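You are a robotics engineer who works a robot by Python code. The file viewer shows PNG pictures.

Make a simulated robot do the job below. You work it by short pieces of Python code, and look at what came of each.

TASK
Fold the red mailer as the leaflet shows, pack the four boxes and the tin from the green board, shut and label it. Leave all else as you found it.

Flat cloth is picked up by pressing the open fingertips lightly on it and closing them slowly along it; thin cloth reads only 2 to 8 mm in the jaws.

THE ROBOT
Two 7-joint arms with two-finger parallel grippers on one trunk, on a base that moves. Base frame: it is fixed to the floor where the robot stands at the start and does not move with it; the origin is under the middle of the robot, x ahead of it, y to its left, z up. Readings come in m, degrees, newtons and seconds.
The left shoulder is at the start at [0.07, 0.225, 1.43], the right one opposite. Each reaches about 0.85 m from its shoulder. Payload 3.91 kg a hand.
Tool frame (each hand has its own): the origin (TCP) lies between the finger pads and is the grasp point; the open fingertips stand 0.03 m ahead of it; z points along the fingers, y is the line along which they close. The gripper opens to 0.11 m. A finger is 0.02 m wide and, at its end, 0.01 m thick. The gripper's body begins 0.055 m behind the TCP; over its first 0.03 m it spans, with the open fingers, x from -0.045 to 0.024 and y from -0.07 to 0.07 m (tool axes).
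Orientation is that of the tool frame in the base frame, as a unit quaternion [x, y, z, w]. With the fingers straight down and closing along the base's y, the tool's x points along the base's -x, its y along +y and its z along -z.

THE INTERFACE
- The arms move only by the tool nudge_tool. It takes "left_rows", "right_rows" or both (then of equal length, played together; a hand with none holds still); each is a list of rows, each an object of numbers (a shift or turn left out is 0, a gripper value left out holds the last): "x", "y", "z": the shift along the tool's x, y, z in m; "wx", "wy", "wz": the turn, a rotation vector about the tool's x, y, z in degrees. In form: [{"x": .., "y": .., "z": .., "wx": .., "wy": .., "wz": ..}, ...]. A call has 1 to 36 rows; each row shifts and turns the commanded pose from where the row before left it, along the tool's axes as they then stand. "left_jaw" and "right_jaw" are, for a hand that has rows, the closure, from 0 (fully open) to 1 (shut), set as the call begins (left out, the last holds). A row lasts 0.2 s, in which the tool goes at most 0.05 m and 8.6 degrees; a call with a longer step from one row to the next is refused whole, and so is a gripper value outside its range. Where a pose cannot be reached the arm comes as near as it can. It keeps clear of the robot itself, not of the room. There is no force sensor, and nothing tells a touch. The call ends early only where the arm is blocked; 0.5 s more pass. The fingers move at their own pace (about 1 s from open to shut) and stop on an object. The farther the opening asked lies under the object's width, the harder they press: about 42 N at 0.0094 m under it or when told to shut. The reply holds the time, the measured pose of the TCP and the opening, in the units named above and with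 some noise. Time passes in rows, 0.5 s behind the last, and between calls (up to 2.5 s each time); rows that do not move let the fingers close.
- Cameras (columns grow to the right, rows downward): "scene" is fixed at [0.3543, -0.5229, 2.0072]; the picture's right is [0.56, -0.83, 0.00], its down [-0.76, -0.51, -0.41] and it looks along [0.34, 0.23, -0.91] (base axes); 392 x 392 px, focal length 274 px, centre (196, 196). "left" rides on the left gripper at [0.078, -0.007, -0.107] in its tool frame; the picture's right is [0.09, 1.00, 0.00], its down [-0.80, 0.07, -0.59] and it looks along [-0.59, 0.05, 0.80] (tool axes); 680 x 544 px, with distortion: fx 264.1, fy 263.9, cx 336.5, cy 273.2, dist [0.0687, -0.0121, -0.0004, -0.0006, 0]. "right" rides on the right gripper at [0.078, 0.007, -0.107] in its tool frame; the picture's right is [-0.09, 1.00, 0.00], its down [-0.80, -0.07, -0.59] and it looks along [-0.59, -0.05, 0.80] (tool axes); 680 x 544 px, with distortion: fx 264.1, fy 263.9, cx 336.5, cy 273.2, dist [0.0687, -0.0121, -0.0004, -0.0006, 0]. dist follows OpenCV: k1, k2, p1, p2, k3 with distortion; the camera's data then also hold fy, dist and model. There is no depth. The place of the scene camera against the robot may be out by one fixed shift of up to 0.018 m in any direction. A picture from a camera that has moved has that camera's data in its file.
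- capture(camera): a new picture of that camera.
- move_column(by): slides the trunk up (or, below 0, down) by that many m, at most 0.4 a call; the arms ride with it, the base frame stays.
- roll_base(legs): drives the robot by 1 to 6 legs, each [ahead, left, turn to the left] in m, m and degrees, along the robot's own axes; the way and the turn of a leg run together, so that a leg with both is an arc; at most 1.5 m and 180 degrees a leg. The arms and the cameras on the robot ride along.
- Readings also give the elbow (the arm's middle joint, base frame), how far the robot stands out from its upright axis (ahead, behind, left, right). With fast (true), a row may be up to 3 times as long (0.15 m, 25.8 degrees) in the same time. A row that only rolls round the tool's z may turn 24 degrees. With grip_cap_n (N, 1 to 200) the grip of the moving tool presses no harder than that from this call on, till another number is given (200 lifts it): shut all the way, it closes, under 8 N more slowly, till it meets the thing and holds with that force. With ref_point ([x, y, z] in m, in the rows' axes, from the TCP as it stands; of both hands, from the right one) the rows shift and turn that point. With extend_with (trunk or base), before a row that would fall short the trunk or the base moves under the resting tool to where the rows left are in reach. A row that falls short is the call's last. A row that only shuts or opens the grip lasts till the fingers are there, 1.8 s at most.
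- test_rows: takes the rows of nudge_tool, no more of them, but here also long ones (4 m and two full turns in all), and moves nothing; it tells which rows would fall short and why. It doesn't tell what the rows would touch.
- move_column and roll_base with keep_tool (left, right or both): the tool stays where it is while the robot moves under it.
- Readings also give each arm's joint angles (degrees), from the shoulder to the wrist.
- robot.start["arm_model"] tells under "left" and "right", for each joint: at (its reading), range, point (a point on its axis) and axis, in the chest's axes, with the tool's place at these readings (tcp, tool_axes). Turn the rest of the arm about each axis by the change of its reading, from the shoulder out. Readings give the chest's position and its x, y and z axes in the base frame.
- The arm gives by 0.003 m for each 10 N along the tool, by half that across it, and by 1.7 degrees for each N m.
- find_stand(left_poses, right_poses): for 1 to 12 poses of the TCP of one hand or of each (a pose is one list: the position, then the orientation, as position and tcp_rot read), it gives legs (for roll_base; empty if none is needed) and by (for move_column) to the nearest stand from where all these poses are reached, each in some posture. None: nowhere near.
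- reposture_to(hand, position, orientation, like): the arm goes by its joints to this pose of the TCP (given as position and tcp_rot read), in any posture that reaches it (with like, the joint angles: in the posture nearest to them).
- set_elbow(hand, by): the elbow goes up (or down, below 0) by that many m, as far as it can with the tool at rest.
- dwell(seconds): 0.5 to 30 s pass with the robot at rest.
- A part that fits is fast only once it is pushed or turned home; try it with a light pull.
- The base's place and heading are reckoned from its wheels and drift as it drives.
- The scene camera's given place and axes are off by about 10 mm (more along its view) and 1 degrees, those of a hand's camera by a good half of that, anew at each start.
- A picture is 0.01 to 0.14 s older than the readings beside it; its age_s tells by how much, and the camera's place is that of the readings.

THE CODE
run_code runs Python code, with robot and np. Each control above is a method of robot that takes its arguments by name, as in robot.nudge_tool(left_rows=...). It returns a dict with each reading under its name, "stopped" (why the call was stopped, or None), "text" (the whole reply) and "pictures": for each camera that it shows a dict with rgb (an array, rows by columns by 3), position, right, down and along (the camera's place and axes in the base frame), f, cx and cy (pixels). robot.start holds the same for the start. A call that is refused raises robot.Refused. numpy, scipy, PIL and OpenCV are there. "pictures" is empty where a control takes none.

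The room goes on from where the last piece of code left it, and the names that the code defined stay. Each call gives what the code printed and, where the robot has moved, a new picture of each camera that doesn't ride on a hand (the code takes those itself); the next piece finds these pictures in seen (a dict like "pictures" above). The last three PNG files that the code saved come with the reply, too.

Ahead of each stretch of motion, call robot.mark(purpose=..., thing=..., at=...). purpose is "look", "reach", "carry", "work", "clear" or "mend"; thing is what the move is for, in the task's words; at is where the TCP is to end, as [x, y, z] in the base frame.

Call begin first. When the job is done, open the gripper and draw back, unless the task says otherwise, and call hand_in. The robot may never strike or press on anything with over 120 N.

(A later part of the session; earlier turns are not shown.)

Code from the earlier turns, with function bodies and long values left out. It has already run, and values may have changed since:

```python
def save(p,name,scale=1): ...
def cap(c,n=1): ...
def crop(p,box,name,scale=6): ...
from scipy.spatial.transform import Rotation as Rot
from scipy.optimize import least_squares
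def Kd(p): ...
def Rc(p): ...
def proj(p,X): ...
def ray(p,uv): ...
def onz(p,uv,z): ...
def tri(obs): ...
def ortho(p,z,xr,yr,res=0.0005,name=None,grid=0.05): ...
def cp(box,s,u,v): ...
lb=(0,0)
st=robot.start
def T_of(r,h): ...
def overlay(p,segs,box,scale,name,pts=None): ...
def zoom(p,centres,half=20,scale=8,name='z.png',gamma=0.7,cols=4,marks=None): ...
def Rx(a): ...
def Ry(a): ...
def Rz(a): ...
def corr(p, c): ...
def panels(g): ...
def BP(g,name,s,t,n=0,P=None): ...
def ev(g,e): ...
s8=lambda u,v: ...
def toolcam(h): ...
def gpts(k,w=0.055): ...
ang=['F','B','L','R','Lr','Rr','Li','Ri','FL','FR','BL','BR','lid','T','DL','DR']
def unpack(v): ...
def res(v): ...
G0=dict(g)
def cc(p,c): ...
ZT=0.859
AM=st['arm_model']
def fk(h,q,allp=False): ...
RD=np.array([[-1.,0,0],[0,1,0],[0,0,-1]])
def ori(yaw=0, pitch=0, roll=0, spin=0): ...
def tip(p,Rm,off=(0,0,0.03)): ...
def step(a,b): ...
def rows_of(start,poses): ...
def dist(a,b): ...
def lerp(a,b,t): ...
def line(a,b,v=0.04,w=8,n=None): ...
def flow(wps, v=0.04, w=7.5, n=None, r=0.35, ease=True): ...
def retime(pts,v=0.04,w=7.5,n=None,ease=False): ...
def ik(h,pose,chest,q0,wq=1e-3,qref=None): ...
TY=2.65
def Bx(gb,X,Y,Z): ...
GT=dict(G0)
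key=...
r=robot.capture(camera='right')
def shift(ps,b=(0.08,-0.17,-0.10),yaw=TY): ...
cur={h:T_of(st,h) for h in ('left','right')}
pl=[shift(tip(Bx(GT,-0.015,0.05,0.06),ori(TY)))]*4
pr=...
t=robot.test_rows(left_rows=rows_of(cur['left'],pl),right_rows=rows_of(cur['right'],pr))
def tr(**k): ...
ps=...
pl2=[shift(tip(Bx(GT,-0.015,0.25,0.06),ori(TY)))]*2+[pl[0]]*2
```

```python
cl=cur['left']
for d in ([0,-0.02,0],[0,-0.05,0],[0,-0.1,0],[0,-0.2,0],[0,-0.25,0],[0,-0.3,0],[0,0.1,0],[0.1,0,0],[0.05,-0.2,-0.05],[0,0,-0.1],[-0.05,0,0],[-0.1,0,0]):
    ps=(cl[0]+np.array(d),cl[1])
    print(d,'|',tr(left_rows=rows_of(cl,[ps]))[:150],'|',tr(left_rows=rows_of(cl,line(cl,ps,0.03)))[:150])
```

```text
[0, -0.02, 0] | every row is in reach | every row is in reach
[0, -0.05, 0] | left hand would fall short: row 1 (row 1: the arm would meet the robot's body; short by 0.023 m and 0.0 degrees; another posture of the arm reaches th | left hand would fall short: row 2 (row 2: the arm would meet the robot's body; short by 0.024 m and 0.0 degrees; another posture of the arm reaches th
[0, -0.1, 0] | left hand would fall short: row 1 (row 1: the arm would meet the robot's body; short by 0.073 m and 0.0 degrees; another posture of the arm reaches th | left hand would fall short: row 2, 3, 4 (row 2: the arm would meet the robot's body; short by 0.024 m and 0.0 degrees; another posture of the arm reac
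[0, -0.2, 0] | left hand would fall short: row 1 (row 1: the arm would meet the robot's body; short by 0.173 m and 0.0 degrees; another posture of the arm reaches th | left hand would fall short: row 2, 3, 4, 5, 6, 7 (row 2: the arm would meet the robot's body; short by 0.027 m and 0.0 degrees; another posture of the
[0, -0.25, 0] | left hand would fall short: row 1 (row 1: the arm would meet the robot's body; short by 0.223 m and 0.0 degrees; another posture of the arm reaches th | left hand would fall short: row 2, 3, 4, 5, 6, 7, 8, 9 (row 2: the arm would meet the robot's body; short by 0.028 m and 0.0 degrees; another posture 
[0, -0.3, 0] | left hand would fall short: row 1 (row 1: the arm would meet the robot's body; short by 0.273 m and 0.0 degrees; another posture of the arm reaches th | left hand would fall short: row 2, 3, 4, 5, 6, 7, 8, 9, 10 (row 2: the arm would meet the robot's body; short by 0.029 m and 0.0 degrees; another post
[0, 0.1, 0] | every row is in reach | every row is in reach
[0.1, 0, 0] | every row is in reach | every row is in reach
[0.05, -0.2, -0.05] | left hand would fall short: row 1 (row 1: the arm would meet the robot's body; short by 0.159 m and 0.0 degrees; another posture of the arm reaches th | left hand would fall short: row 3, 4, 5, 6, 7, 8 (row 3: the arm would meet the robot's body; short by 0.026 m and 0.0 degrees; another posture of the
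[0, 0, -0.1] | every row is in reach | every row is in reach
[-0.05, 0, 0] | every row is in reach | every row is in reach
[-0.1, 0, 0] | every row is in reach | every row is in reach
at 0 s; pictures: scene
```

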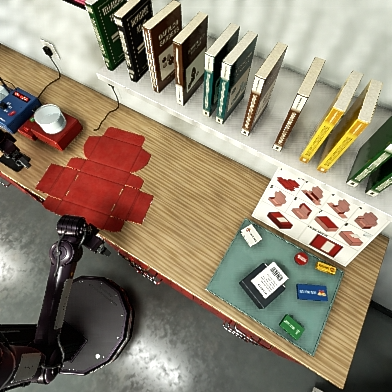

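```python
def track(h,poses,chest,q0):
    # least-change tracking, as a guess at the robot's own
    q=np.array(q0,float); out=[]; cp_,cR=chest; rg=np.array(AM[h]['range'])
    for ps in poses:
        pt=cR.T@(ps[0]-cp_); Rt=cR.T@ps[1]
        for it in range(15):
            p,Rm,pts,axs=fk(h,q,True)
            e=np.r_[pt-p,0.25*Rot.from_matrix(Rt@Rm.T).as_rotvec()]
            if np.abs(e).max()<1e-4: break
            J=np.vstack([np.cross(axs,p-pts).T,0.25*axs.T])
            dq=J.T@np.linalg.solve(J@J.T+1e-5*np.eye(6),e)
            lim=((q<=rg[:,0])&(dq<0))|((q>=rg[:,1])&(dq>0))
            if lim.any():
                J[:,lim]=0; dq=J.T@np.linalg.solve(J@J.T+1e-5*np.eye(6),e)
            q=np.clip(q+np.degrees(dq),rg[:,0],rg[:,1])
        out.append(np.r_[q,1000*np.abs(e).max()])
    return np.array(out)
ch0=(np.array(st['chest position']),np.array(st['chest axes']).T)
for h in ('left','right'):
  c=cur[h]
  for nm,Rm,d in [('z+40',c[1]@Rz(40),0),('z-40',c[1]@Rz(-40),0),('z+90',c[1]@Rz(90),0),('z-90',c[1]@Rz(-90),0),('p15 in',ori(0,15),-0.1),('p30 in',ori(0,30),-0.2),('spin90 in',ori(0,0,0,-90),-0.1),('in',c[1],-0.027),('in2',c[1],-0.06)]:
    ps=(c[0]+np.array([0,d*(1 if h=='left' else -1),0]),Rm); pp=line(c,ps,0.02,5)
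    print(h,nm,len(pp),track(h,pp,ch0,st[h+'_joint angles'])[-1].round(0),tr(**{h+'_rows':rows_of(c,pp)})[:140])
```

```text
left z+40 8 [  10.    7.   21.   96.    9. -108.  -71.    0.] every row is in reach
left z-40 8 [  10.   15.   10.   94.   40. -111.  -10.    0.] left hand would fall short: row 2, 3, 4, 5, 6, 7, 8 (row 2: the arm would meet the robot's body; short by 0.0 m and 5.0 degrees; another pos
left z+90 18 [  12.    3.   29.   96.  -11. -108. -108.    0.] every row is in reach
left z-90 18 [  11.   21.    2.   91.   58. -114.   29.    0.] left hand would fall short: row 2, 3, 4, 5, 6, 7, 8, 9, 10, 11, 12, 13, 14, 15, 16, 17, 18 (row 2: the arm would meet the robot's body; shor
left p15 in 5 [ -2.   0.   7. 111.  30. -95. -36.   0.] every row is in reach
left p30 in 10 [-13.  -5.  -8. 119.  34. -73. -31.   0.] every row is in reach
left spin90 in 19 [   6.   -1.   15.  103.   -7. -109.  -98.    0.] every row is in reach
left in 2 [   8.   10.   12.   98.   26. -110.  -38.    0.] every row is in reach
left in2 3 [   7.   10.    7.  100.   27. -110.  -34.    0.] left hand would fall short: row 2, 3 (row 2: the arm would meet the robot's body; short by 0.009 m and 0.0 degrees; another posture of the a
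right z+40 8 [  -5.    8.  -31.  113.   16. -105.   57.    0.] every row is in reach
right z-40 8 [  -9.   -0.  -21.  113.  -13. -105.   -7.    0.] right hand would fall short: row 3, 4, 5, 6, 7, 8 (row 3: the arm would meet the robot's body; short by 0.0 m and 5.0 degrees; another postu
right z+90 18 [  -1.   12.  -39.  112.   33. -106.   97.    0.] every row is in reach
right z-90 18 [ -10.   -6.  -14.  112.  -31. -106.  -47.    0.] right hand would fall short: row 3, 4, 5, 6, 7, 8, 9, 10, 11, 12, 13, 14, 15, 16, 17, 18 (row 3: the arm would meet the robot's body; short 
right p15 in 5 [  6.  12. -54. 109.   4. -94.  51.   0.] every row is in reach
right p30 in 10 [ 29.   6. -84.  96.  10. -90.  74.   0.] every row is in reach
right spin90 in 19 [   9.    4.  -52.  101.   35. -106.  107.    0.] every row is in reach
right in 2 [  -5.    3.  -30.  111.    2. -105.   29.    0.] every row is in reach
right in2 3 [  -2.    2.  -35.  107.    2. -105.   33.    0.] every row is in reach
at 0 s; pictures: scene
```

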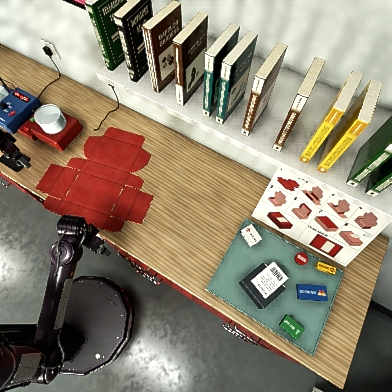

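```python
CMD={}; LAST={}; LOG=[]
def upd(r,reset=False):
    LAST.update({k:v for k,v in r.items() if k not in('pictures',)})
    if reset:
        for h in ('left','right'): CMD[h]=T_of(r,h)
def chest(): return np.array(LAST['chest position']),np.array(LAST['chest axes']).T
def show(r=None):
    r=r or LAST
    for h in ('left','right'):
        m=T_of(r,h); d=(m[0]-CMD[h][0])*1000; a=np.degrees(Rot.from_matrix(m[1]@CMD[h][1].T).as_rotvec())
        print(h,'pos',m[0].round(4),'meas-cmd mm',d.round(1),'deg',a.round(1),'w',r[h+'_gripper_width'],'q',np.round(r[h+'_joint angles']).astype(int))
    print('t',r['clock'],'stopped',r['stopped'],'base',r['robot x, y, heading'],'chest',r['chest position'])
def go(left=None,right=None,test=True,quiet=False,**k):
    P={h:list(p) for h,p in (('left',left),('right',right)) if p is not None}
    n=max(len(p) for p in P.values())
    for h in P: P[h]+= [P[h][-1]]*(n-len(P[h]))
    for i in range(0,n,36):
        a={h+'_rows':rows_of(CMD[h],P[h][i:i+36]) for h in P}
        if test:
            t=robot.test_rows(**a)['text']
            if 'fall short' in t: raise RuntimeError(t)
        r=robot.nudge_tool(**a,**k); upd(r); LOG.append(r['text'])
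        for h in P: CMD[h]=P[h][i:i+36][-1]
        extra=[l for l in r['text'].split('\n') if l.split(':')[0] not in st]
        if extra: print('EXTRA',extra)
        if r['stopped']:
            show(r); raise RuntimeError('stopped: '+str(r['stopped']))
    if not quiet: show(r)
    return r
def dry(left=None,right=None):
    a={h+'_rows':rows_of(CMD[h],p) for h,p in (('left',left),('right',right)) if p is not None}
    print(robot.test_rows(**a)['text'])
    for h,p in (('left',left),('right',right)):
        if p is not None:
            q=track(h,p,chest(),LAST[h+'_joint angles']); print(h,len(p),'end',q[-1].round(0),'min',q.min(0).round(0),'max',q.max(0).round(0))
robot.mark(purpose='reach',thing='red mailer',at=[0.517,0.186,0.892])
r=robot.roll_base(legs=[[0.077,-0.17,2.75]]); upd(r,True); print(r['text'])
r=robot.move_column(by=-0.09); upd(r,True); print(r['text'])
L1=cap('left',4); R1=cap('right',4)
ortho(cc(L1,'left'),ZT+0.0015,(0.33,0.80),(-0.2,0.55),0.0006,'a.png'); save(R1,'b.png',1.5)
```

```text
clock: 2.0
left_position: [0.5184, 0.2617, 1.0436]
left_tcp_rot: [-0.025, 1.0, 0.0, -0.001]
left_gripper_width: 0.11
left_joint angles: [9.0, 10.9, 15.7, 96.0, 24.7, -109.3, -40.9]
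left_elbow: [0.1995, 0.1244, 1.1398]
right_position: [0.4525, -0.2307, 1.0111]
right_tcp_rot: [-0.025, 1.0, 0.0, -0.002]
right_gripper_width: 0.1104
right_joint angles: [-7.8, 4.3, -26.2, 113.5, 1.3, -104.6, 25.3]
right_elbow: [0.1385, -0.4037, 1.1309]
trunk travel left (down, up): [-0.925, 0.015]
robot x, y, heading: [0.0785, -0.167, 2.9]
stands out: [0.512, 0.265, 0.477, 0.305]
chest position: [0.0836, -0.1683, 1.4293]
chest axes: [[0.9987, 0.0516, -0.0034], [-0.0516, 0.9987, 0.0003], [0.0034, -0.0001, 1.0]]
clock: 3.7
left_position: [0.5184, 0.2637, 0.9539]
left_tcp_rot: [-0.025, 1.0, 0.0, 0.0]
left_gripper_width: 0.11
left_joint angles: [9.0, 10.9, 15.8, 96.1, 24.7, -109.5, -40.9]
left_elbow: [0.1991, 0.1242, 1.0497]
right_position: [0.4498, -0.2297, 0.9216]
right_tcp_rot: [-0.026, 1.0, -0.001, 0.0]
right_gripper_width: 0.1104
right_joint angles: [-7.7, 4.3, -26.3, 113.6, 1.2, -104.8, 25.4]
right_elbow: [0.1392, -0.4027, 1.0383]
trunk travel left (down, up): [-0.835, 0.105]
robot x, y, heading: [0.0785, -0.167, 2.9]
stands out: [0.511, 0.265, 0.479, 0.304]
chest position: [0.083, -0.1665, 1.3394]
chest axes: [[0.9987, 0.0519, -0.0026], [-0.0519, 0.9987, -0.001], [0.0026, 0.0012, 1.0]]
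at 4 s; pictures: scene, a.png, b.png
```

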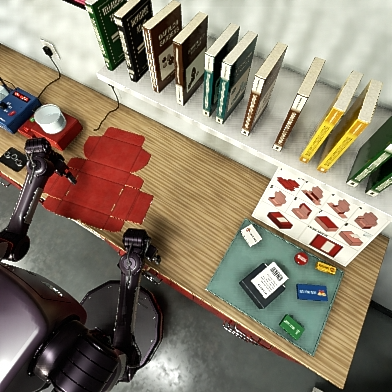

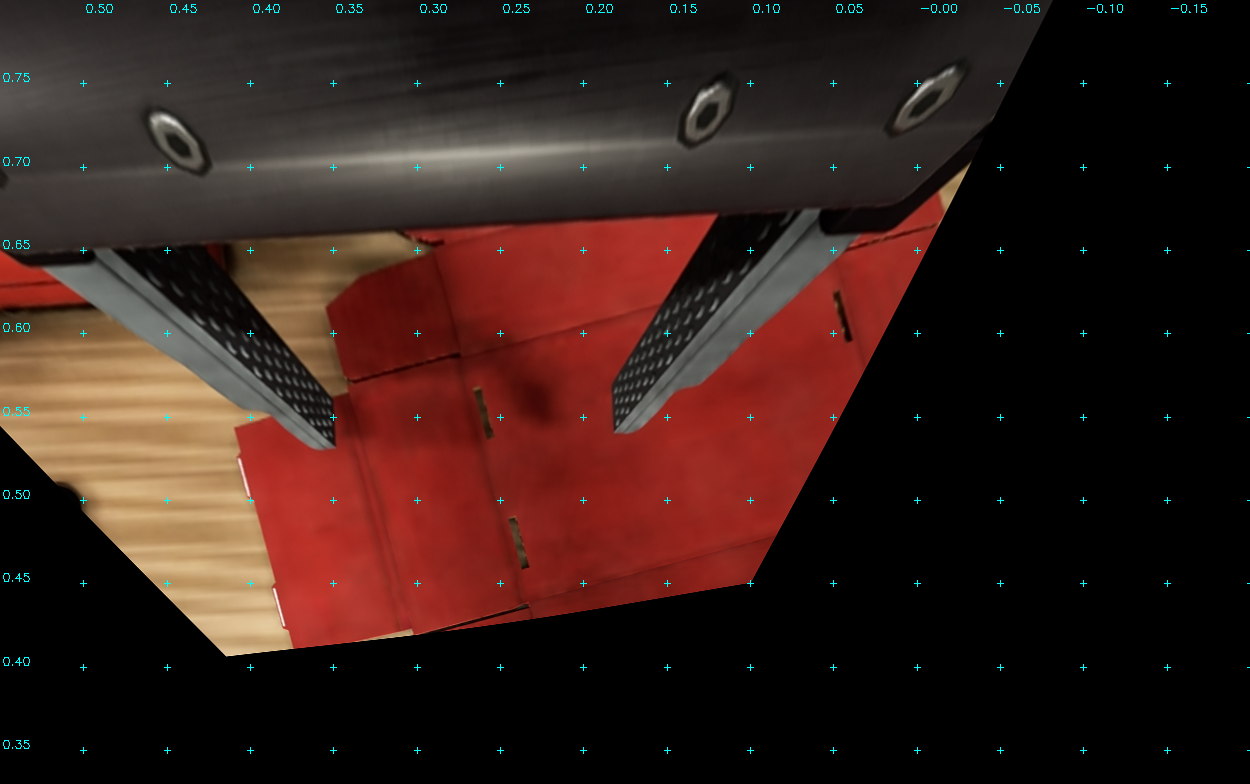

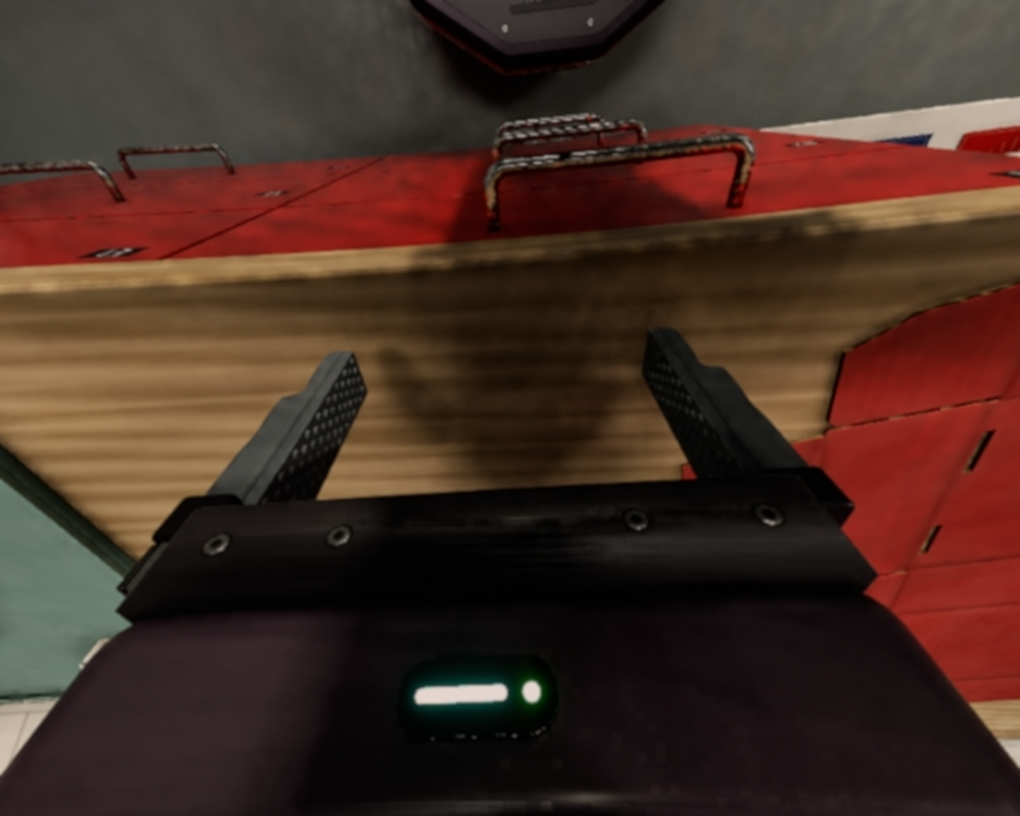

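```python
ortho(cc(R1,'right'),ZT,(0.35,0.65),(-0.55,0.15),0.0005,'a.png')
def onplane(p,uv,p0,n):
    v=ray(p,uv); t=((np.array(p0)-p['position'])@np.array(n))/(v@np.array(n)); return p['position']+v*t[:,None]
tc=cc(toolcam('left'),'left')
# outline of the -y finger in the left picture
uv=np.array([cp(lb,3.5,*q) for q in [(752,729),(715,725),(690,728),(665,742),(620,780),(590,812),(515,826),(400,930),(205,1075),(400,1085),(775,850),(580,1135)]])
print(onplane(tc,uv,[0.0093,0,0],[1,0,0]).round(4))
print(onplane(tc,uv[-2:],[0,-0.055,0],[0,1,0]).round(4))
tc=cc(toolcam('right'),'right')
print(onplane(tc,np.array([[118,590],[200,508],[800,475],[877,575],[830,598],[130,622]])/1.5,[0.024,0,0],[1,0,0]).round(4))
```

```text
[[ 0.0093 -0.0553  0.0303]
 [ 0.0093 -0.0601  0.0304]
 [ 0.0093 -0.0627  0.0288]
 [ 0.0093 -0.0638  0.0239]
 [ 0.0093 -0.0642  0.0127]
 [ 0.0093 -0.0637  0.0046]
 [ 0.0093 -0.0692  0.0003]
 [ 0.0093 -0.0683 -0.0194]
 [ 0.0093 -0.0694 -0.0384]
 [ 0.0093 -0.0563 -0.0385]
 [ 0.0093 -0.0421 -0.0004]
 [ 0.0093 -0.0416 -0.0427]]
[[-0.0089 -0.055   0.029 ]
 [-0.0097 -0.055  -0.0261]]
[[ 0.024  -0.0539 -0.0705]
 [ 0.024  -0.0513 -0.0558]
 [ 0.024   0.053  -0.0559]
 [ 0.024   0.0521 -0.0736]
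 [ 0.024   0.0446 -0.0765]
 [ 0.024  -0.0484 -0.0754]]
at 4 s; pictures: a.png
```

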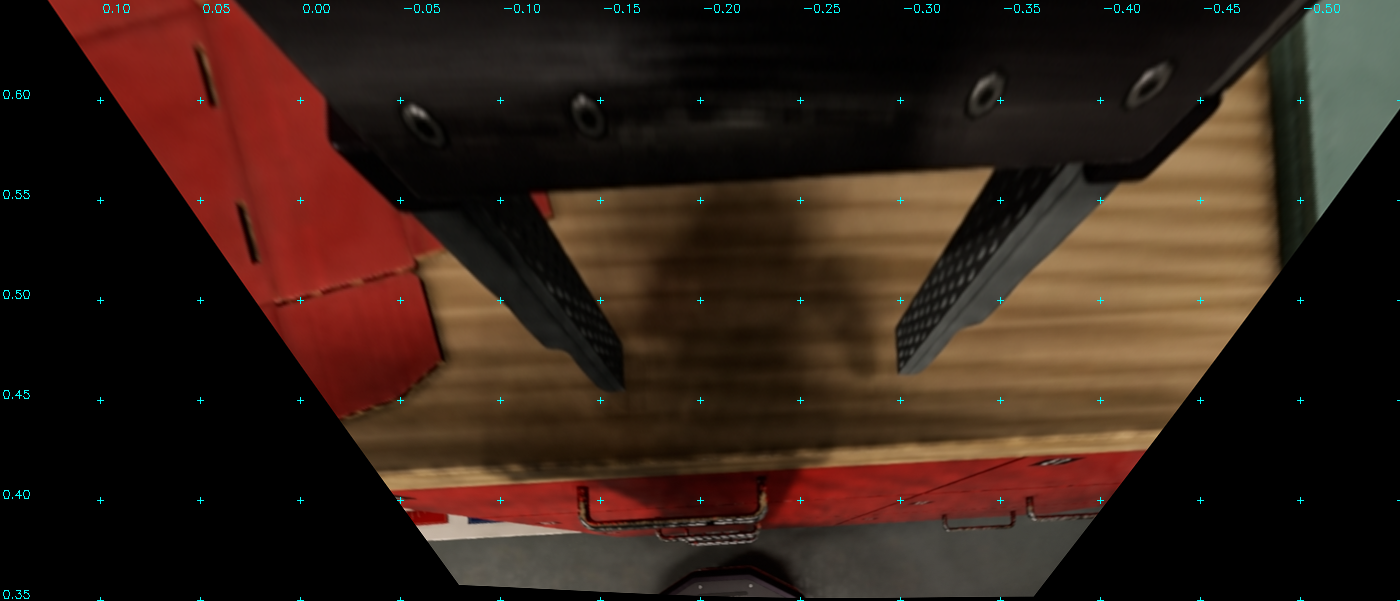

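```python
GT.update(x=0.523,y=-0.145,yaw=2.65,z=0.8606)
HO=(0.0093,0,0.03)
def holdL(gb,Z,X=-0.022,Y=0.045,pitch=10,roll=0): return tip(Bx(gb,X,Y,Z),ori(gb['yaw'],pitch,roll),HO)
pl=flow([CMD['left'],holdL(G0,0.035),holdL(G0,0.006)],v=0.03,w=6)+line(holdL(G0,0.006),holdL(G0,-0.003),0.0045)
Rw=tip(Bx(GT,-0.175,-0.09,0.005),ori(TY,28))
pr=flow([CMD['right'],tip(Bx(GT,-0.16,-0.09,0.04),ori(TY,22)),Rw],v=0.03,w=6,n=len(pl))
dry(pl,pr)
robot.mark(purpose='reach',thing='red mailer',at=pl[-1][0].tolist())
r=go(pl,pr,left_jaw=0.36,right_jaw=1.0)
print(r['text'])
L2=cap('left',4); save(L2,'a.png',1.5)
```

```text
every row is in reach
left 7 end [ -1.   0.   8. 100.  33. -89. -29.   0.] min [  -1.    0.    7.   97.   26. -107.  -38.    0.] max [  8.   9.  14. 104.  34. -89. -28.   0.]
right 7 end [  47.   44. -117.  129.   -0.  -81.  109.    0.] min [ -14.    7. -117.  117.   -1. -102.   28.    0.] max [ 47.  49. -28. 133.   3. -81. 109.   0.]
EXTRA ["left joints allow a turn about the tool's z of: [240.0, -240.0]", "right joints allow a turn about the tool's z of: [130.0, -350.0]"]
left pos [0.5144 0.1789 0.8932] meas-cmd mm [-1.4 -1.9  4.4] deg [ 0.1 -0.2 -0. ] w 0.0702 q [ -1   1   6 101  40 -90 -34]
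right pos [ 0.3383 -0.2459  0.8917] meas-cmd mm [ 0.  -2.3 -0.4] deg [ 0.2  0.2 -0. ] w 0.0001 q [  49   44 -119  129    2  -81  108]
t 6.2 stopped None base [0.0785, -0.167, 2.9] chest [0.0813, -0.1694, 1.3402]
clock: 6.2
left_position: [0.5144, 0.1789, 0.8932]
left_tcp_rot: [-0.13, 0.987, 0.012, 0.088]
left_gripper_width: 0.0702
left_joint angles: [-1.0, 0.9, 6.4, 101.1, 39.9, -89.9, -34.2]
left_elbow: [0.1553, 0.0673, 1.0409]
right_position: [0.3383, -0.2459, 0.8917]
right_tcp_rot: [-0.022, 0.97, 0.007, 0.24]
right_gripper_width: 0.0001
right_joint angles: [48.6, 44.4, -119.0, 129.0, 2.3, -80.9, 108.2]
right_elbow: [0.3352, -0.5783, 1.1848]
left joints allow a turn about the tool's z of: [240.0, -240.0]
right joints allow a turn about the tool's z of: [130.0, -350.0]
trunk travel left (down, up): [-0.835, 0.105]
robot x, y, heading: [0.0785, -0.167, 2.9]
stands out: [0.489, 0.265, 0.381, 0.498]
chest position: [0.0813, -0.1694, 1.3402]
chest axes: [[0.9987, 0.0518, -0.0012], [-0.0518, 0.9987, 0.0007], [0.0013, -0.0007, 1.0]]
at 6 s; pictures: scene, a.png
```

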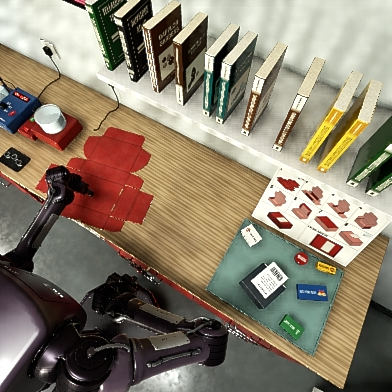

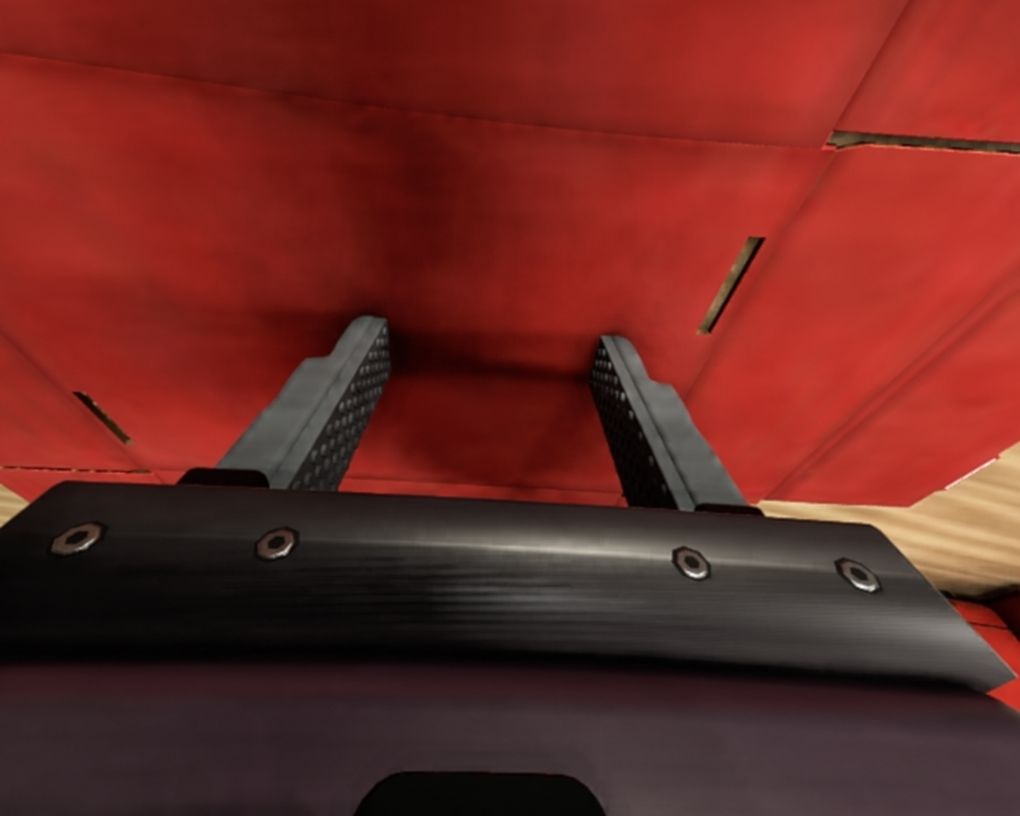

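```python
OFF={'left':[],'right':[]}
def note_off(h): OFF[h].append(T_of(LAST,h)[0]-CMD[h][0])
note_off('right')
pl=retime([CMD['left'],holdL(GT,-0.002)],v=0.028,w=5,ease=True)
dry(pl)
robot.mark(purpose='carry',thing='red mailer',at=pl[-1][0].tolist())
r=go(pl); note_off('right')
L3=cap('left',4); R3=cap('right',4); save(L3,'a.png',1.5); save(R3,'b.png',1.5)
```

```text
every row is in reach
left 12 end [  6.   5. -43.  97.  50. -91.  -7.   0.] min [ -3.   0. -43.  97.  40. -91. -34.   0.] max [  6.   6.   5. 103.  50. -89.  -7.   0.]
EXTRA ["left joints allow a turn about the tool's z of: [270.0, -200.0]"]
left pos [ 0.5036 -0.1034  0.8948] meas-cmd mm [ 0.7 -2.5  5. ] deg [-0.  -0.2  0.2] w 0.0702 q [  6   6 -45  98  48 -92  -3]
right pos [ 0.3387 -0.2454  0.892 ] meas-cmd mm [ 0.4 -1.8 -0.1] deg [0.2 0.3 0.2] w 0.0001 q [  48   44 -119  129    2  -81  108]
t 9.1 stopped None base [0.0785, -0.167, 2.9] chest [0.0829, -0.1694, 1.3403]
at 9 s; pictures: scene, a.png, b.png
```

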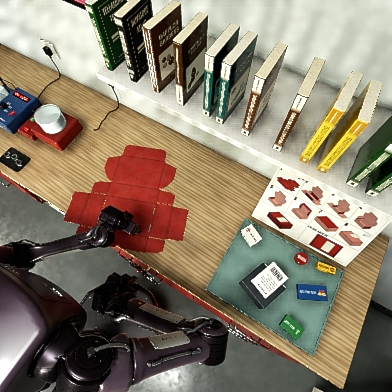

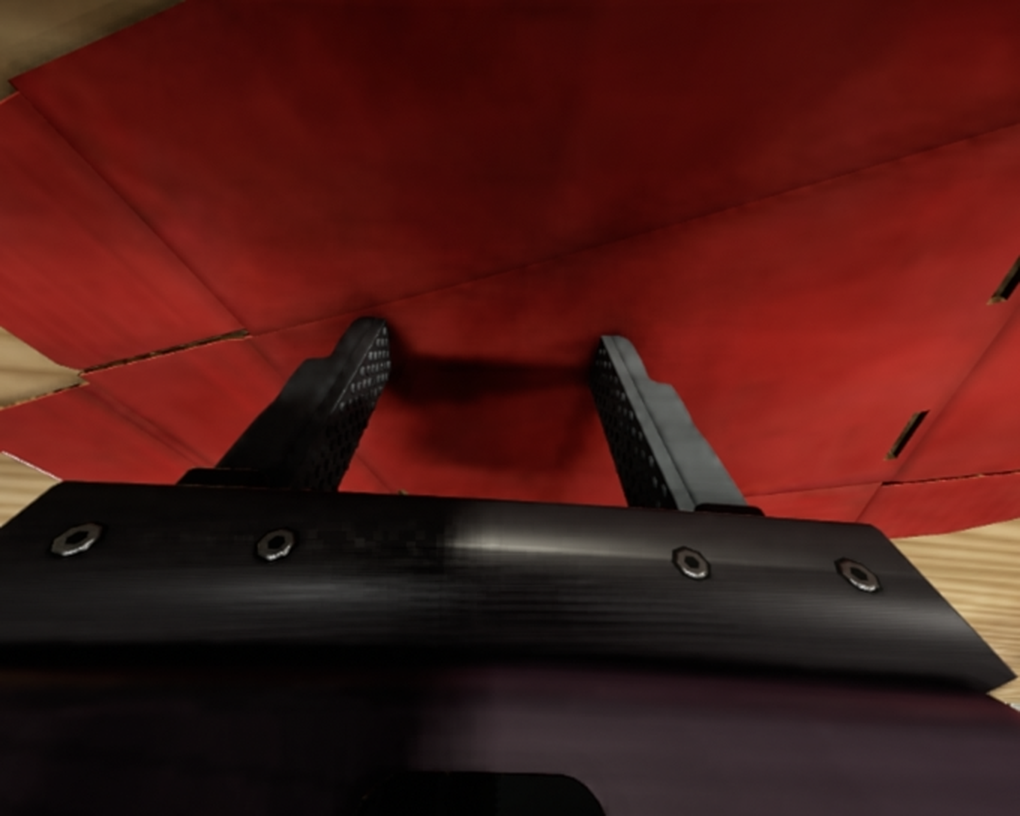

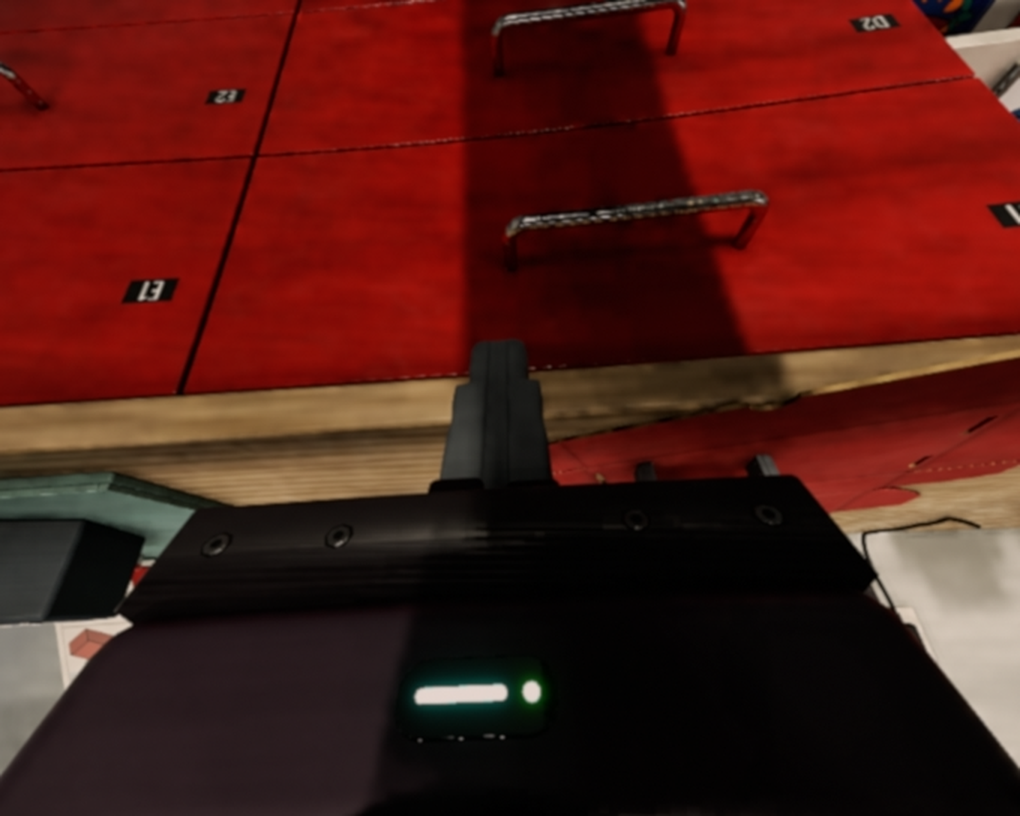

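```python
def outline(g):
    b,a,ae,H=g['b'],g['a'],g['ae'],g['H']; O={}
    O['floor']=[(-b,-a),(b,-a),(b,a),(-b,a)]
    O['F']=[(-ae,0),(ae,0),(ae,g['Hf']),(-ae,g['Hf'])]; O['B']=[(-ae,0),(ae,0),(ae,g['Hb']),(-ae,g['Hb'])]
    for n in 'LR':
        O[n]=[(-g['bo'],0),(g['bo'],0),(g['bo'],H),(-g['bo'],H)]
        O[n+'r']=[(-g['bi'],0),(g['bi'],0),(g['bi'],g['rim']),(-g['bi'],g['rim'])]
        O[n+'i']=[(-g['bi'],0),(g['bi'],0),(g['bi'],g['hi']),(-g['bi'],g['hi'])]
        for w in 'FB': O[w+n]=[(0.002,0),(0.002,g['le']-0.004),(g['hb'],g['le']),(g['ht'],g['le']),(0.0635,g['le']-0.024),(0.0635,0)]
        O['D'+n]=[(0.003,0),(0.02,0.03),(0.045,0.052),(g['d1'],g['dh']),(g['d2'],g['dh']),(g['dl']-0.004,0)]
    al=g['al']; O['lid']=[(-al,0),(al,0),(al,g['dl']),(-al,g['dl'])]
    O['T']=[(-al,0),(al,0),(al,g['th']-0.015),(al-0.015,g['th']),(0.015-al,g['th']),(-al,g['th']-0.015)]
    return O
def msegs(g,only=None,col=(0,255,0)):
    P=panels(g); S=[]
    for n,pl_ in outline(g).items():
        if only and n not in only: continue
        X=[BP(g,n,s,t,P=P) for s,t in pl_]
        S+=[(X[i],X[(i+1)%len(X)],col) for i in range(len(X))]
    for sx in (1,-1):
        for sy in (1,-1): S.append((BP(g,'floor',sx*g['s1'],sy*g['ys'],P=P),BP(g,'floor',sx*g['s2'],sy*g['ys'],P=P),(0,255,255)))
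    return S
def fit(g,free,obs,prior=None):
    # obs: (camera, panel, s, t, u, v)
    def f(v):
        gg=dict(g); gg.update(zip(free,v)); P=panels(gg); r=[]
        for p,n,s,t,u,w in obs: r+=list(proj(p,BP(gg,n,ev(gg,s),ev(gg,t),P=P))[0]-[u,w])
        for k,sd_ in (prior or {}).items(): r.append((gg[k]-g[k])/sd_)
        return np.array(r)
    s=least_squares(f,[g[k] for k in free],x_scale='jac'); gg=dict(g); gg.update(zip(free,map(float,s.x)))
    print({k:round(gg[k],4) for k in free},'res',s.fun.round(1)); return gg
def Z15(u,v,s=1.5): return (u/s+0.5/s-0.5,v/s+0.5/s-0.5)
l2=cc(L2,'left'); l3=cc(L3,'left')
GA=dict(G0); GA.update({a:0 for a in ang})
fit(GA,['x','y','z','yaw'],[(l2,'floor','-s2','ys',*Z15(757,237)),(l2,'floor','-s1','ys',*Z15(703,334)),(l2,'floor','-b','ae',*Z15(826,146)),(l2,'floor','-s2','-ys',*Z15(77,392)),(l2,'floor','-s1','-ys',*Z15(129,442)),(l2,'Li','bi','hi',*Z15(912,507))])
G1=fit(GA,['x','y','z','yaw'],[(l3,'floor','-b','-ae',*Z15(251,336)),(l3,'F','-ae','Hf',*Z15(9,80)),(l3,'floor','s1','ys',*Z15(925,411)),(l3,'floor','s2','ys',*Z15(890,458)),(l3,'floor','-s1','ys',*Z15(995,301)),(l3,'floor','b','ae',*Z15(882,484)),(l3,'Ri','-bi','hi',*Z15(-5,410))][:-1])
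S3=cap('scene',4)
overlay(l3,msegs(G1),(0,0,680,400),2,'a.png'); overlay(cc(S3,'scene'),msegs(G1),(50,130,210,270),7,'b.png')
def inbox(g,p): return Rz(-g['yaw'])@(np.array(p)-[g['x'],g['y'],g['z']])
m=T_of(LAST,'left')
for s in (1,-1): print(inbox(G1,m[0]+m[1]@[0.0093,s*0.039,0.03]).round(4))
```

```text
{'x': 0.571, 'y': 0.1683, 'z': 0.8568, 'yaw': 26.4383} res [ -7.9  21.9   8.   13.1 -25.3  29.2  -8.6 -40.9   7.7 -29.7  53.3 -16.7]
{'x': 0.5391, 'y': -0.0482, 'z': 0.8615, 'yaw': 23.9386} res [-2.2 -2.2  0.8  1.  -1.  -0.9  0.3  0.2  1.5  1.2 -0.2 -0.3]
[-0.0445  0.0017  0.0021]
[-0.0725 -0.0711  0.0022]
at 9 s; pictures: a.png, b.png
```

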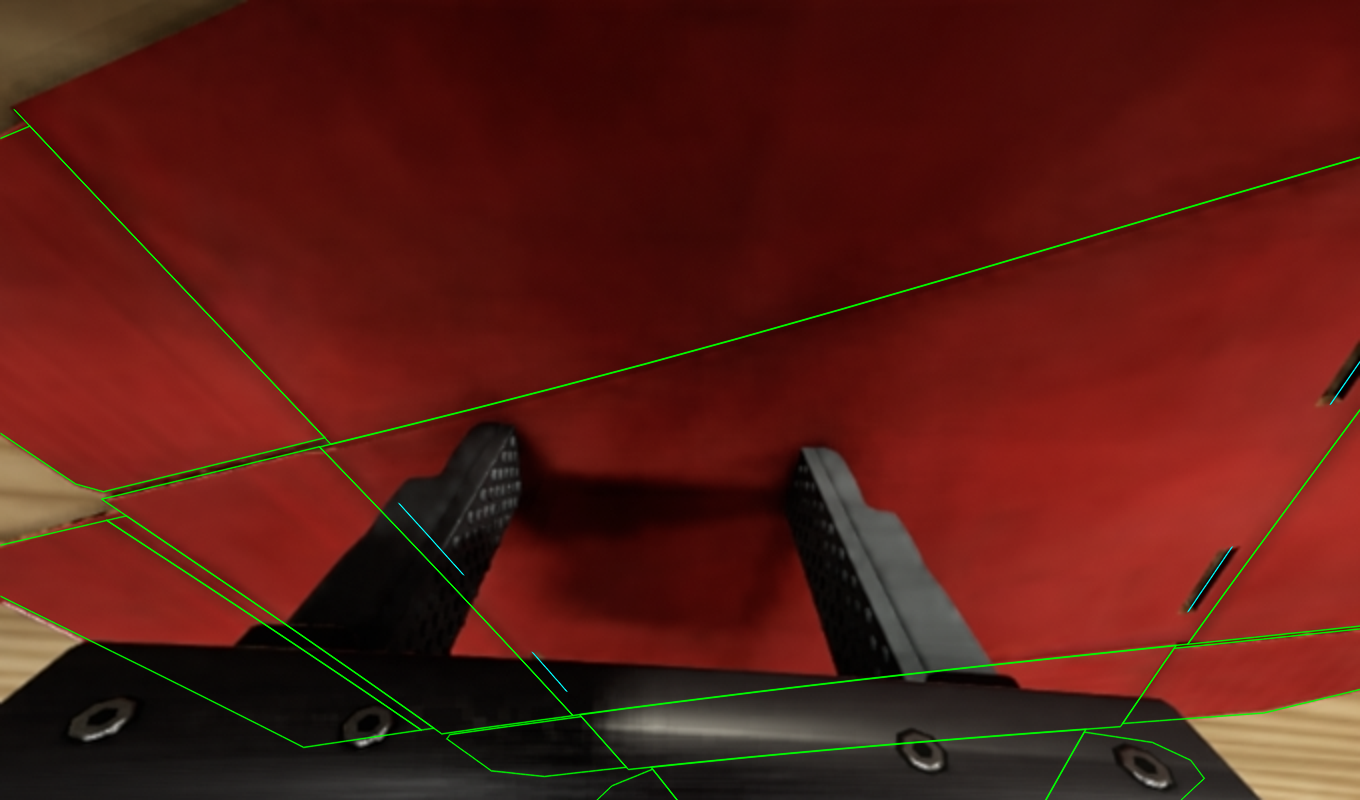

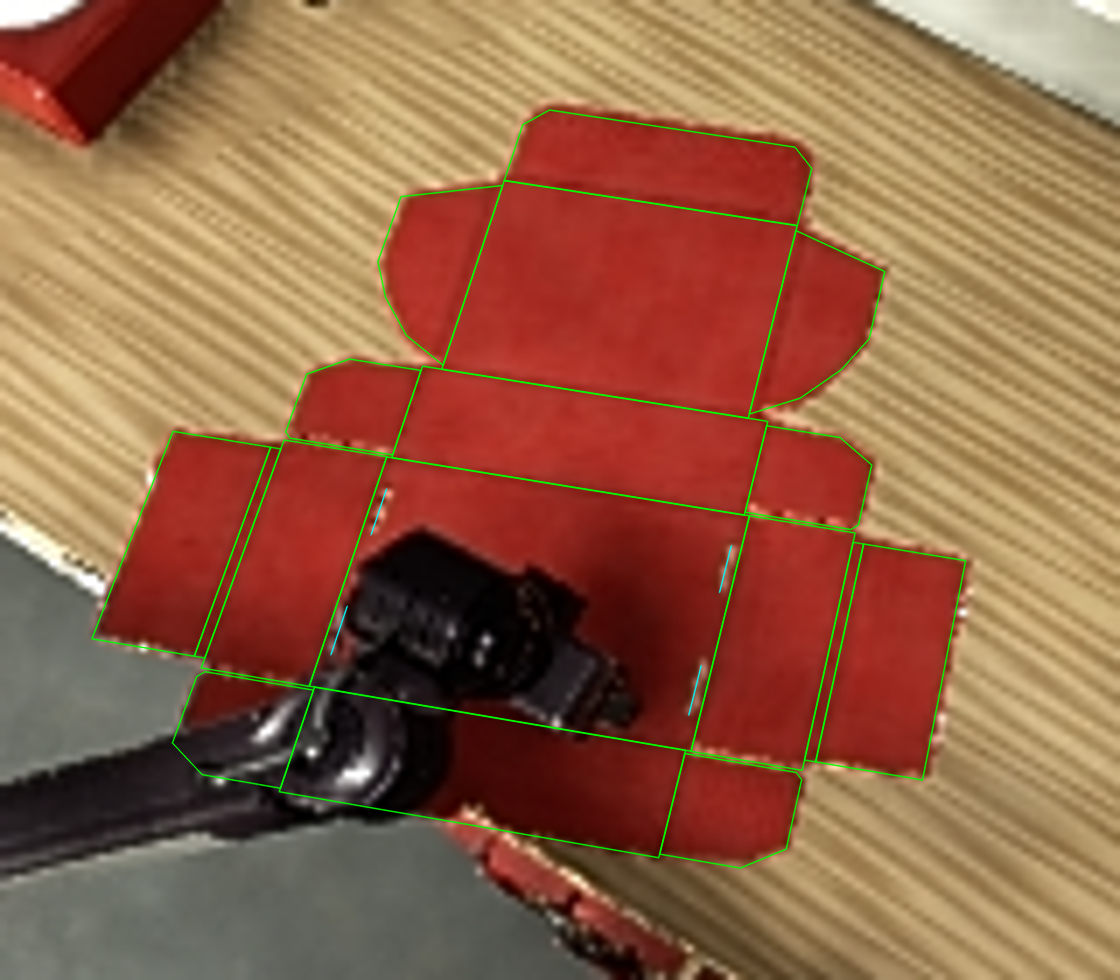

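```python
def nudge_cmd(h,d): CMD[h]=(CMD[h][0]+np.array(d),CMD[h][1])
nudge_cmd('right',[0.0002,-0.002,-0.0002]); nudge_cmd('left',[0,-0.002,0]); OFF={'left':[],'right':[]}
G=dict(G1); G['z']=0.862
def campose(h,p,pose=None):
    t,Rm=pose or CMD[h]; tc=cc(toolcam(h),h); q=dict(p)
    q['position']=t+Rm@tc['position']; q['right'],q['down'],q['along']=Rc(tc)@Rm.T; return q
def bo(pitch=0,roll=0,spin=0,yaw=0): return ori(G['yaw']+yaw,pitch,roll,spin)
def B(X,Y,Z): return Bx(G,X,Y,Z)
def holdR(Z,X=-0.02,Y=-0.06): return tip(B(X,Y,Z),bo(10,-8),(0.0093,-0.003,0.03))
def frontpush(th,Y=0.085):
    ph=20-8*min(1,th/90); Rm=bo(ph,8*min(1,th/60))
    t=np.radians(th); n=np.array([-np.sin(t),-np.cos(t)])*0.0015
    if th<90-ph: r_,off=G['Hf'],(-0.0093,0,0.016)
    else: r_,off=G['Hf']-0.014,(-0.0093,0,0.03)
    return tip(B(-G['b']-r_*np.cos(t)+n[0],Y,r_*np.sin(t)+n[1]),Rm,off)
def off(ps,X=0,Y=0,Z=0): return (ps[0]+Rz(G['yaw'])@np.array([X,Y,Z]),ps[1])
f0=frontpush(0)
pl=flow([CMD['left'],(CMD['left'][0]+[0,0,0.025],CMD['left'][1]),off(f0,-0.03,0,0.05),off(f0,-0.022,0,-0.012),off(f0,-0.002,0,-0.006)],v=0.026,w=6)
pr=flow([CMD['right'],(CMD['right'][0]+[0.03,-0.02,0.045],CMD['right'][1]),off(holdR(0),0,-0.05,0.045),holdR(0.008)],v=0.03,w=6,n=len(pl)-1)
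pr+=line(pr[-1],holdR(-0.003),n=2)
dry(pl,pr)
pf=[frontpush(t) for t in np.linspace(0,96,15)]
dry(pl+pf,pr+[pr[-1]]*15)
```

```text
Traceback (most recent call last):
  File "code21", line 22, in <module>
    dry(pl,pr)
    ~~~^^^^^^^
  File "code16", line 33, in dry
    print(robot.test_rows(**a)['text'])
          ~~~~~~~~~~~~~~~^^^^^
Refused: give rows for one hand, or as many for the one as for the other
at 9 s; pictures: none, as the robot has not moved
```

```python
def pad(a,b,front=False):
    n=max(len(a),len(b)); return list(a)+[a[-1]]*(n-len(a)),list(b)+[b[-1]]*(n-len(b))
def dry(left=None,right=None,v=False):
    if left is not None and right is not None: left,right=pad(left,right)
    P={h:p for h,p in (('left',left),('right',right)) if p is not None}
    n=len(list(P.values())[0]); k=int(np.ceil(n/36))
    a={h+'_rows':rows_of(CMD[h],p[k-1::k] if k>1 else p) for h,p in P.items()}
    print(robot.test_rows(**a)['text'])
    for h,p in P.items():
        q=track(h,p,chest(),LAST[h+'_joint angles']); print(h,len(p),'end',q[-1].round(0),'min',q.min(0).round(0),'max',q.max(0).round(0))
        if v: print(q.round(0))
print(len(pl),len(pr))
pl=flow([CMD['left'],(CMD['left'][0]+[0,0,0.025],CMD['left'][1]),off(f0,-0.03,0,0.05),off(f0,-0.022,0,-0.012),off(f0,-0.002,0,-0.006)],v=0.026,w=6,n=len(pr))
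dry(pl,pr)
pl,pr=pad(pl,pr)
dry(pl+pf,pr)
for a,b in zip(pl,pr): print(inbox(G,a[0]+a[1]@[0,0,0.03]).round(3),inbox(G,b[0]+b[1]@[0,0,0.03]).round(3),np.linalg.norm(a[0]-b[0]).round(3),np.linalg.norm(a[0]-a[1][:,2]*0.19-b[0]+b[1][:,2]*0.19).round(3))
```

```text
12 14
right hand would fall short: row 9, 10 (row 9: the arm would meet the robot's body; short by 0.006 m and 1.0 degrees; the last pose is in reach with the trunk moved by -0.15 m; with extend_with the robot looks for a place from which the rows are in reach)
left 14 end [  4.  39. -77. 119.  55. -82.  45.   0.] min [   4.    6. -100.   99.   48.  -96.   -3.    0.] max [ 26.  43. -45. 128.  59. -82.  60.   0.]
right 14 end [  9. -10. -22.  84. -17. -86.  21.   0.] min [ -12.  -12. -112.   84.  -20.  -93.   17.    0.] max [ 44.  54. -16. 134.   1. -79. 103.   0.]
Traceback (most recent call last):
  File "code22", line 17, in <module>
    dry(pl+pf,pr)
           ^^
NameError: name 'pf' is not defined
at 9 s; pictures: scene
```

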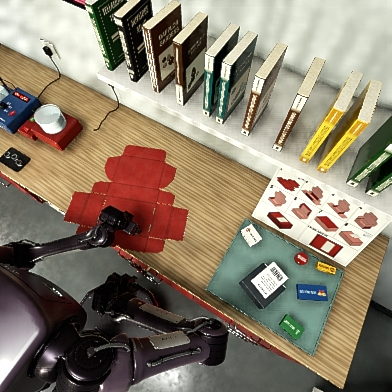

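```python
pf=[frontpush(t) for t in np.linspace(0,96,15)]
q=track('right',pr,chest(),LAST['right_joint angles'])
for a,b,qq in zip(pl,pr,q): print(inbox(G,a[0]+a[1]@[0,0,0.03]).round(3),inbox(G,b[0]+b[1]@[0,0,0.03]).round(3),np.linalg.norm(a[0]-b[0]).round(3),np.linalg.norm(a[0]-a[1][:,2]*0.19-b[0]+b[1][:,2]*0.19).round(3),qq.round(0))
def holdR(Z,X=-0.015,Y=-0.06): return tip(B(X,Y,Z),bo(10,-14,0,-10),(0.0093,-0.003,0.03))
pr=flow([CMD['right'],(CMD['right'][0]+[0.05,-0.03,0.04],CMD['right'][1]),off(holdR(0),0,-0.06,0.035),holdR(0.008)],v=0.03,w=6,n=12)
pr+=line(pr[-1],holdR(-0.003),n=2)
dry(pl,pr); dry(None,pr)
pl,pr=pad(pl,pr)
dry(pl+pf,pr)
```

```text
[-0.05  -0.037  0.01 ] [-0.244 -0.114  0.017] 0.215 0.26 [  44.   48. -112.  131.    1.  -81.  103.    0.]
[-0.06  -0.028  0.021] [-0.231 -0.128  0.039] 0.204 0.241 [ 30.  54. -94. 134.   0. -80.  92.   0.]
[-0.074 -0.015  0.024] [-0.203 -0.129  0.046] 0.177 0.203 [  2.  47. -60. 132.   0. -79.  68.   0.]
[-0.088 -0.001  0.026] [-0.175 -0.127  0.047] 0.156 0.171 [-10.  33. -41. 129.  -5. -81.  52.   0.]
[-0.103  0.013  0.027] [-0.146 -0.124  0.047] 0.146 0.154 [-12.  20. -32. 124. -11. -84.  41.   0.]
[-0.117  0.027  0.028] [-0.117 -0.12   0.047] 0.149 0.156 [-11.   9. -26. 119. -15. -87.  33.   0.]
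[-0.131  0.04   0.029] [-0.089 -0.117  0.047] 0.166 0.178 [ -7.   1. -22. 112. -17. -89.  26.   0.]
[-0.145  0.054  0.029] [-0.06  -0.112  0.046] 0.191 0.213 [ -2.  -5. -19. 105. -19. -92.  21.   0.]
[-0.159  0.068  0.028] [-0.032 -0.106  0.044] 0.221 0.253 [  4. -10. -16.  98. -20. -93.  18.   0.]
[-0.172  0.081  0.021] [-0.011 -0.091  0.035] 0.242 0.283 [  9. -12. -16.  90. -20. -92.  17.   0.]
[-0.173  0.085  0.002] [-0.011 -0.067  0.017] 0.229 0.271 [  9. -11. -20.  87. -18. -89.  19.   0.]
[-0.17   0.085 -0.017] [-0.011 -0.057  0.01 ] 0.222 0.264 [  9. -11. -22.  86. -18. -88.  20.   0.]
[-0.157  0.085 -0.026] [-0.011 -0.057  0.005] 0.213 0.254 [  9. -11. -22.  85. -18. -87.  20.   0.]
[-0.149  0.085 -0.024] [-0.011 -0.057 -0.001] 0.206 0.248 [  9. -10. -22.  84. -17. -86.  21.   0.]
every row is in reach
left 15 end [  4.  39. -77. 119.  55. -82.  45.   0.] min [   4.    6. -100.   99.   48.  -96.   -3.    0.] max [ 26.  43. -45. 128.  59. -82.  60.   0.]
right 15 end [  8. -12. -16.  84. -31. -83.  38.   0.] min [ -14.  -15. -112.   84.  -36.  -90.   33.    0.] max [ 44.  54.  -6. 132.   1. -77. 103.   0.]
every row is in reach
right 15 end [  8. -12. -16.  84. -31. -83.  38.   0.] min [ -14.  -15. -112.   84.  -36.  -90.   33.    0.] max [ 44.  54.  -6. 132.   1. -77. 103.   0.]
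every row is in reach
left 30 end [-17.  17. -30. 127.  47. -91.   9.   0.] min [ -19.    6. -100.   99.   47.  -96.   -3.    0.] max [ 26.  43. -30. 130.  59. -82.  60.   0.]
right 30 end [  8. -12. -16.  84. -31. -83.  38.   0.] min [ -14.  -15. -112.   84.  -36.  -90.   33.    0.] max [ 44.  54.  -6. 132.   1. -77. 103.   0.]
at 9 s; pictures: scene
```

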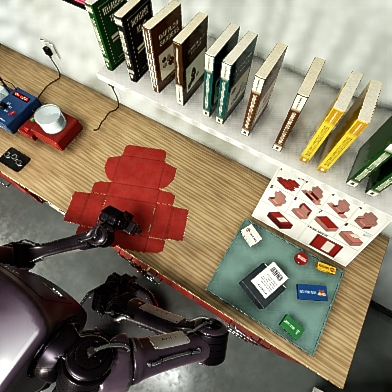

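```python
def gboxes(w):
    h=w/2; Bs=[]
    for s in (1,-1):
        Bs.append(('tip',(-0.0095,0.0095),sorted((s*h,s*(h+0.009))),(0.003,0.03)))
        Bs.append(('fin',(-0.0095,0.0095),sorted((s*h,s*(h+0.014))),(-0.055,0.003)))
        Bs.append(('car',(-0.03,0.02),sorted((s*h,s*(h+0.016))),(-0.075,-0.05)))
    Bs+=[('body',(-0.045,0.024),(-0.054,0.054),(-0.085,-0.055)),('rear',(-0.045,0.04),(-0.05,0.05),(-0.135,-0.085)),('cam',(0.02,0.105),(-0.03,0.03),(-0.145,-0.088)),('wrist',(-0.043,0.043),(-0.043,0.043),(-0.235,-0.135))]
    return [(n,np.array([x[0],y[0],z[0]]),np.array([x[1],y[1],z[1]])) for n,x,y,z in Bs]
def gsdf(pose,w,X,skip=()):
    Q=(X-pose[0])@pose[1]; best=(9,None,None)
    for n,lo,hi in gboxes(w):
        if n in skip: continue
        d=np.maximum(lo-Q,Q-hi); s=np.linalg.norm(np.maximum(d,0),axis=1)+np.minimum(d.max(1),0); i=s.argmin()
        if s[i]<best[0]: best=(s[i],n,i)
    return best
def gsamp(pose,w,skip=(),ds=0.012):
    X=[];N=[]
    for n,lo,hi in gboxes(w):
        if n in skip: continue
        ax=[np.linspace(lo[i],hi[i],max(2,int((hi[i]-lo[i])/ds)+1)) for i in range(3)]
        Q=np.stack(np.meshgrid(*ax),-1).reshape(-1,3); Q=Q[((Q==lo)|(Q==hi)).any(1)]; X.append(Q);N+=[n]*len(Q)
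    return np.vstack(X)@pose[1].T+pose[0],N
from matplotlib.path import Path as MPath
```

```text
Traceback (most recent call last):
  File "code24", line 24, in <module>
    from matplotlib.path import Path as MPath
ModuleNotFoundError: No module named 'matplotlib'
at 9 s; pictures: none, as the robot has not moved
```

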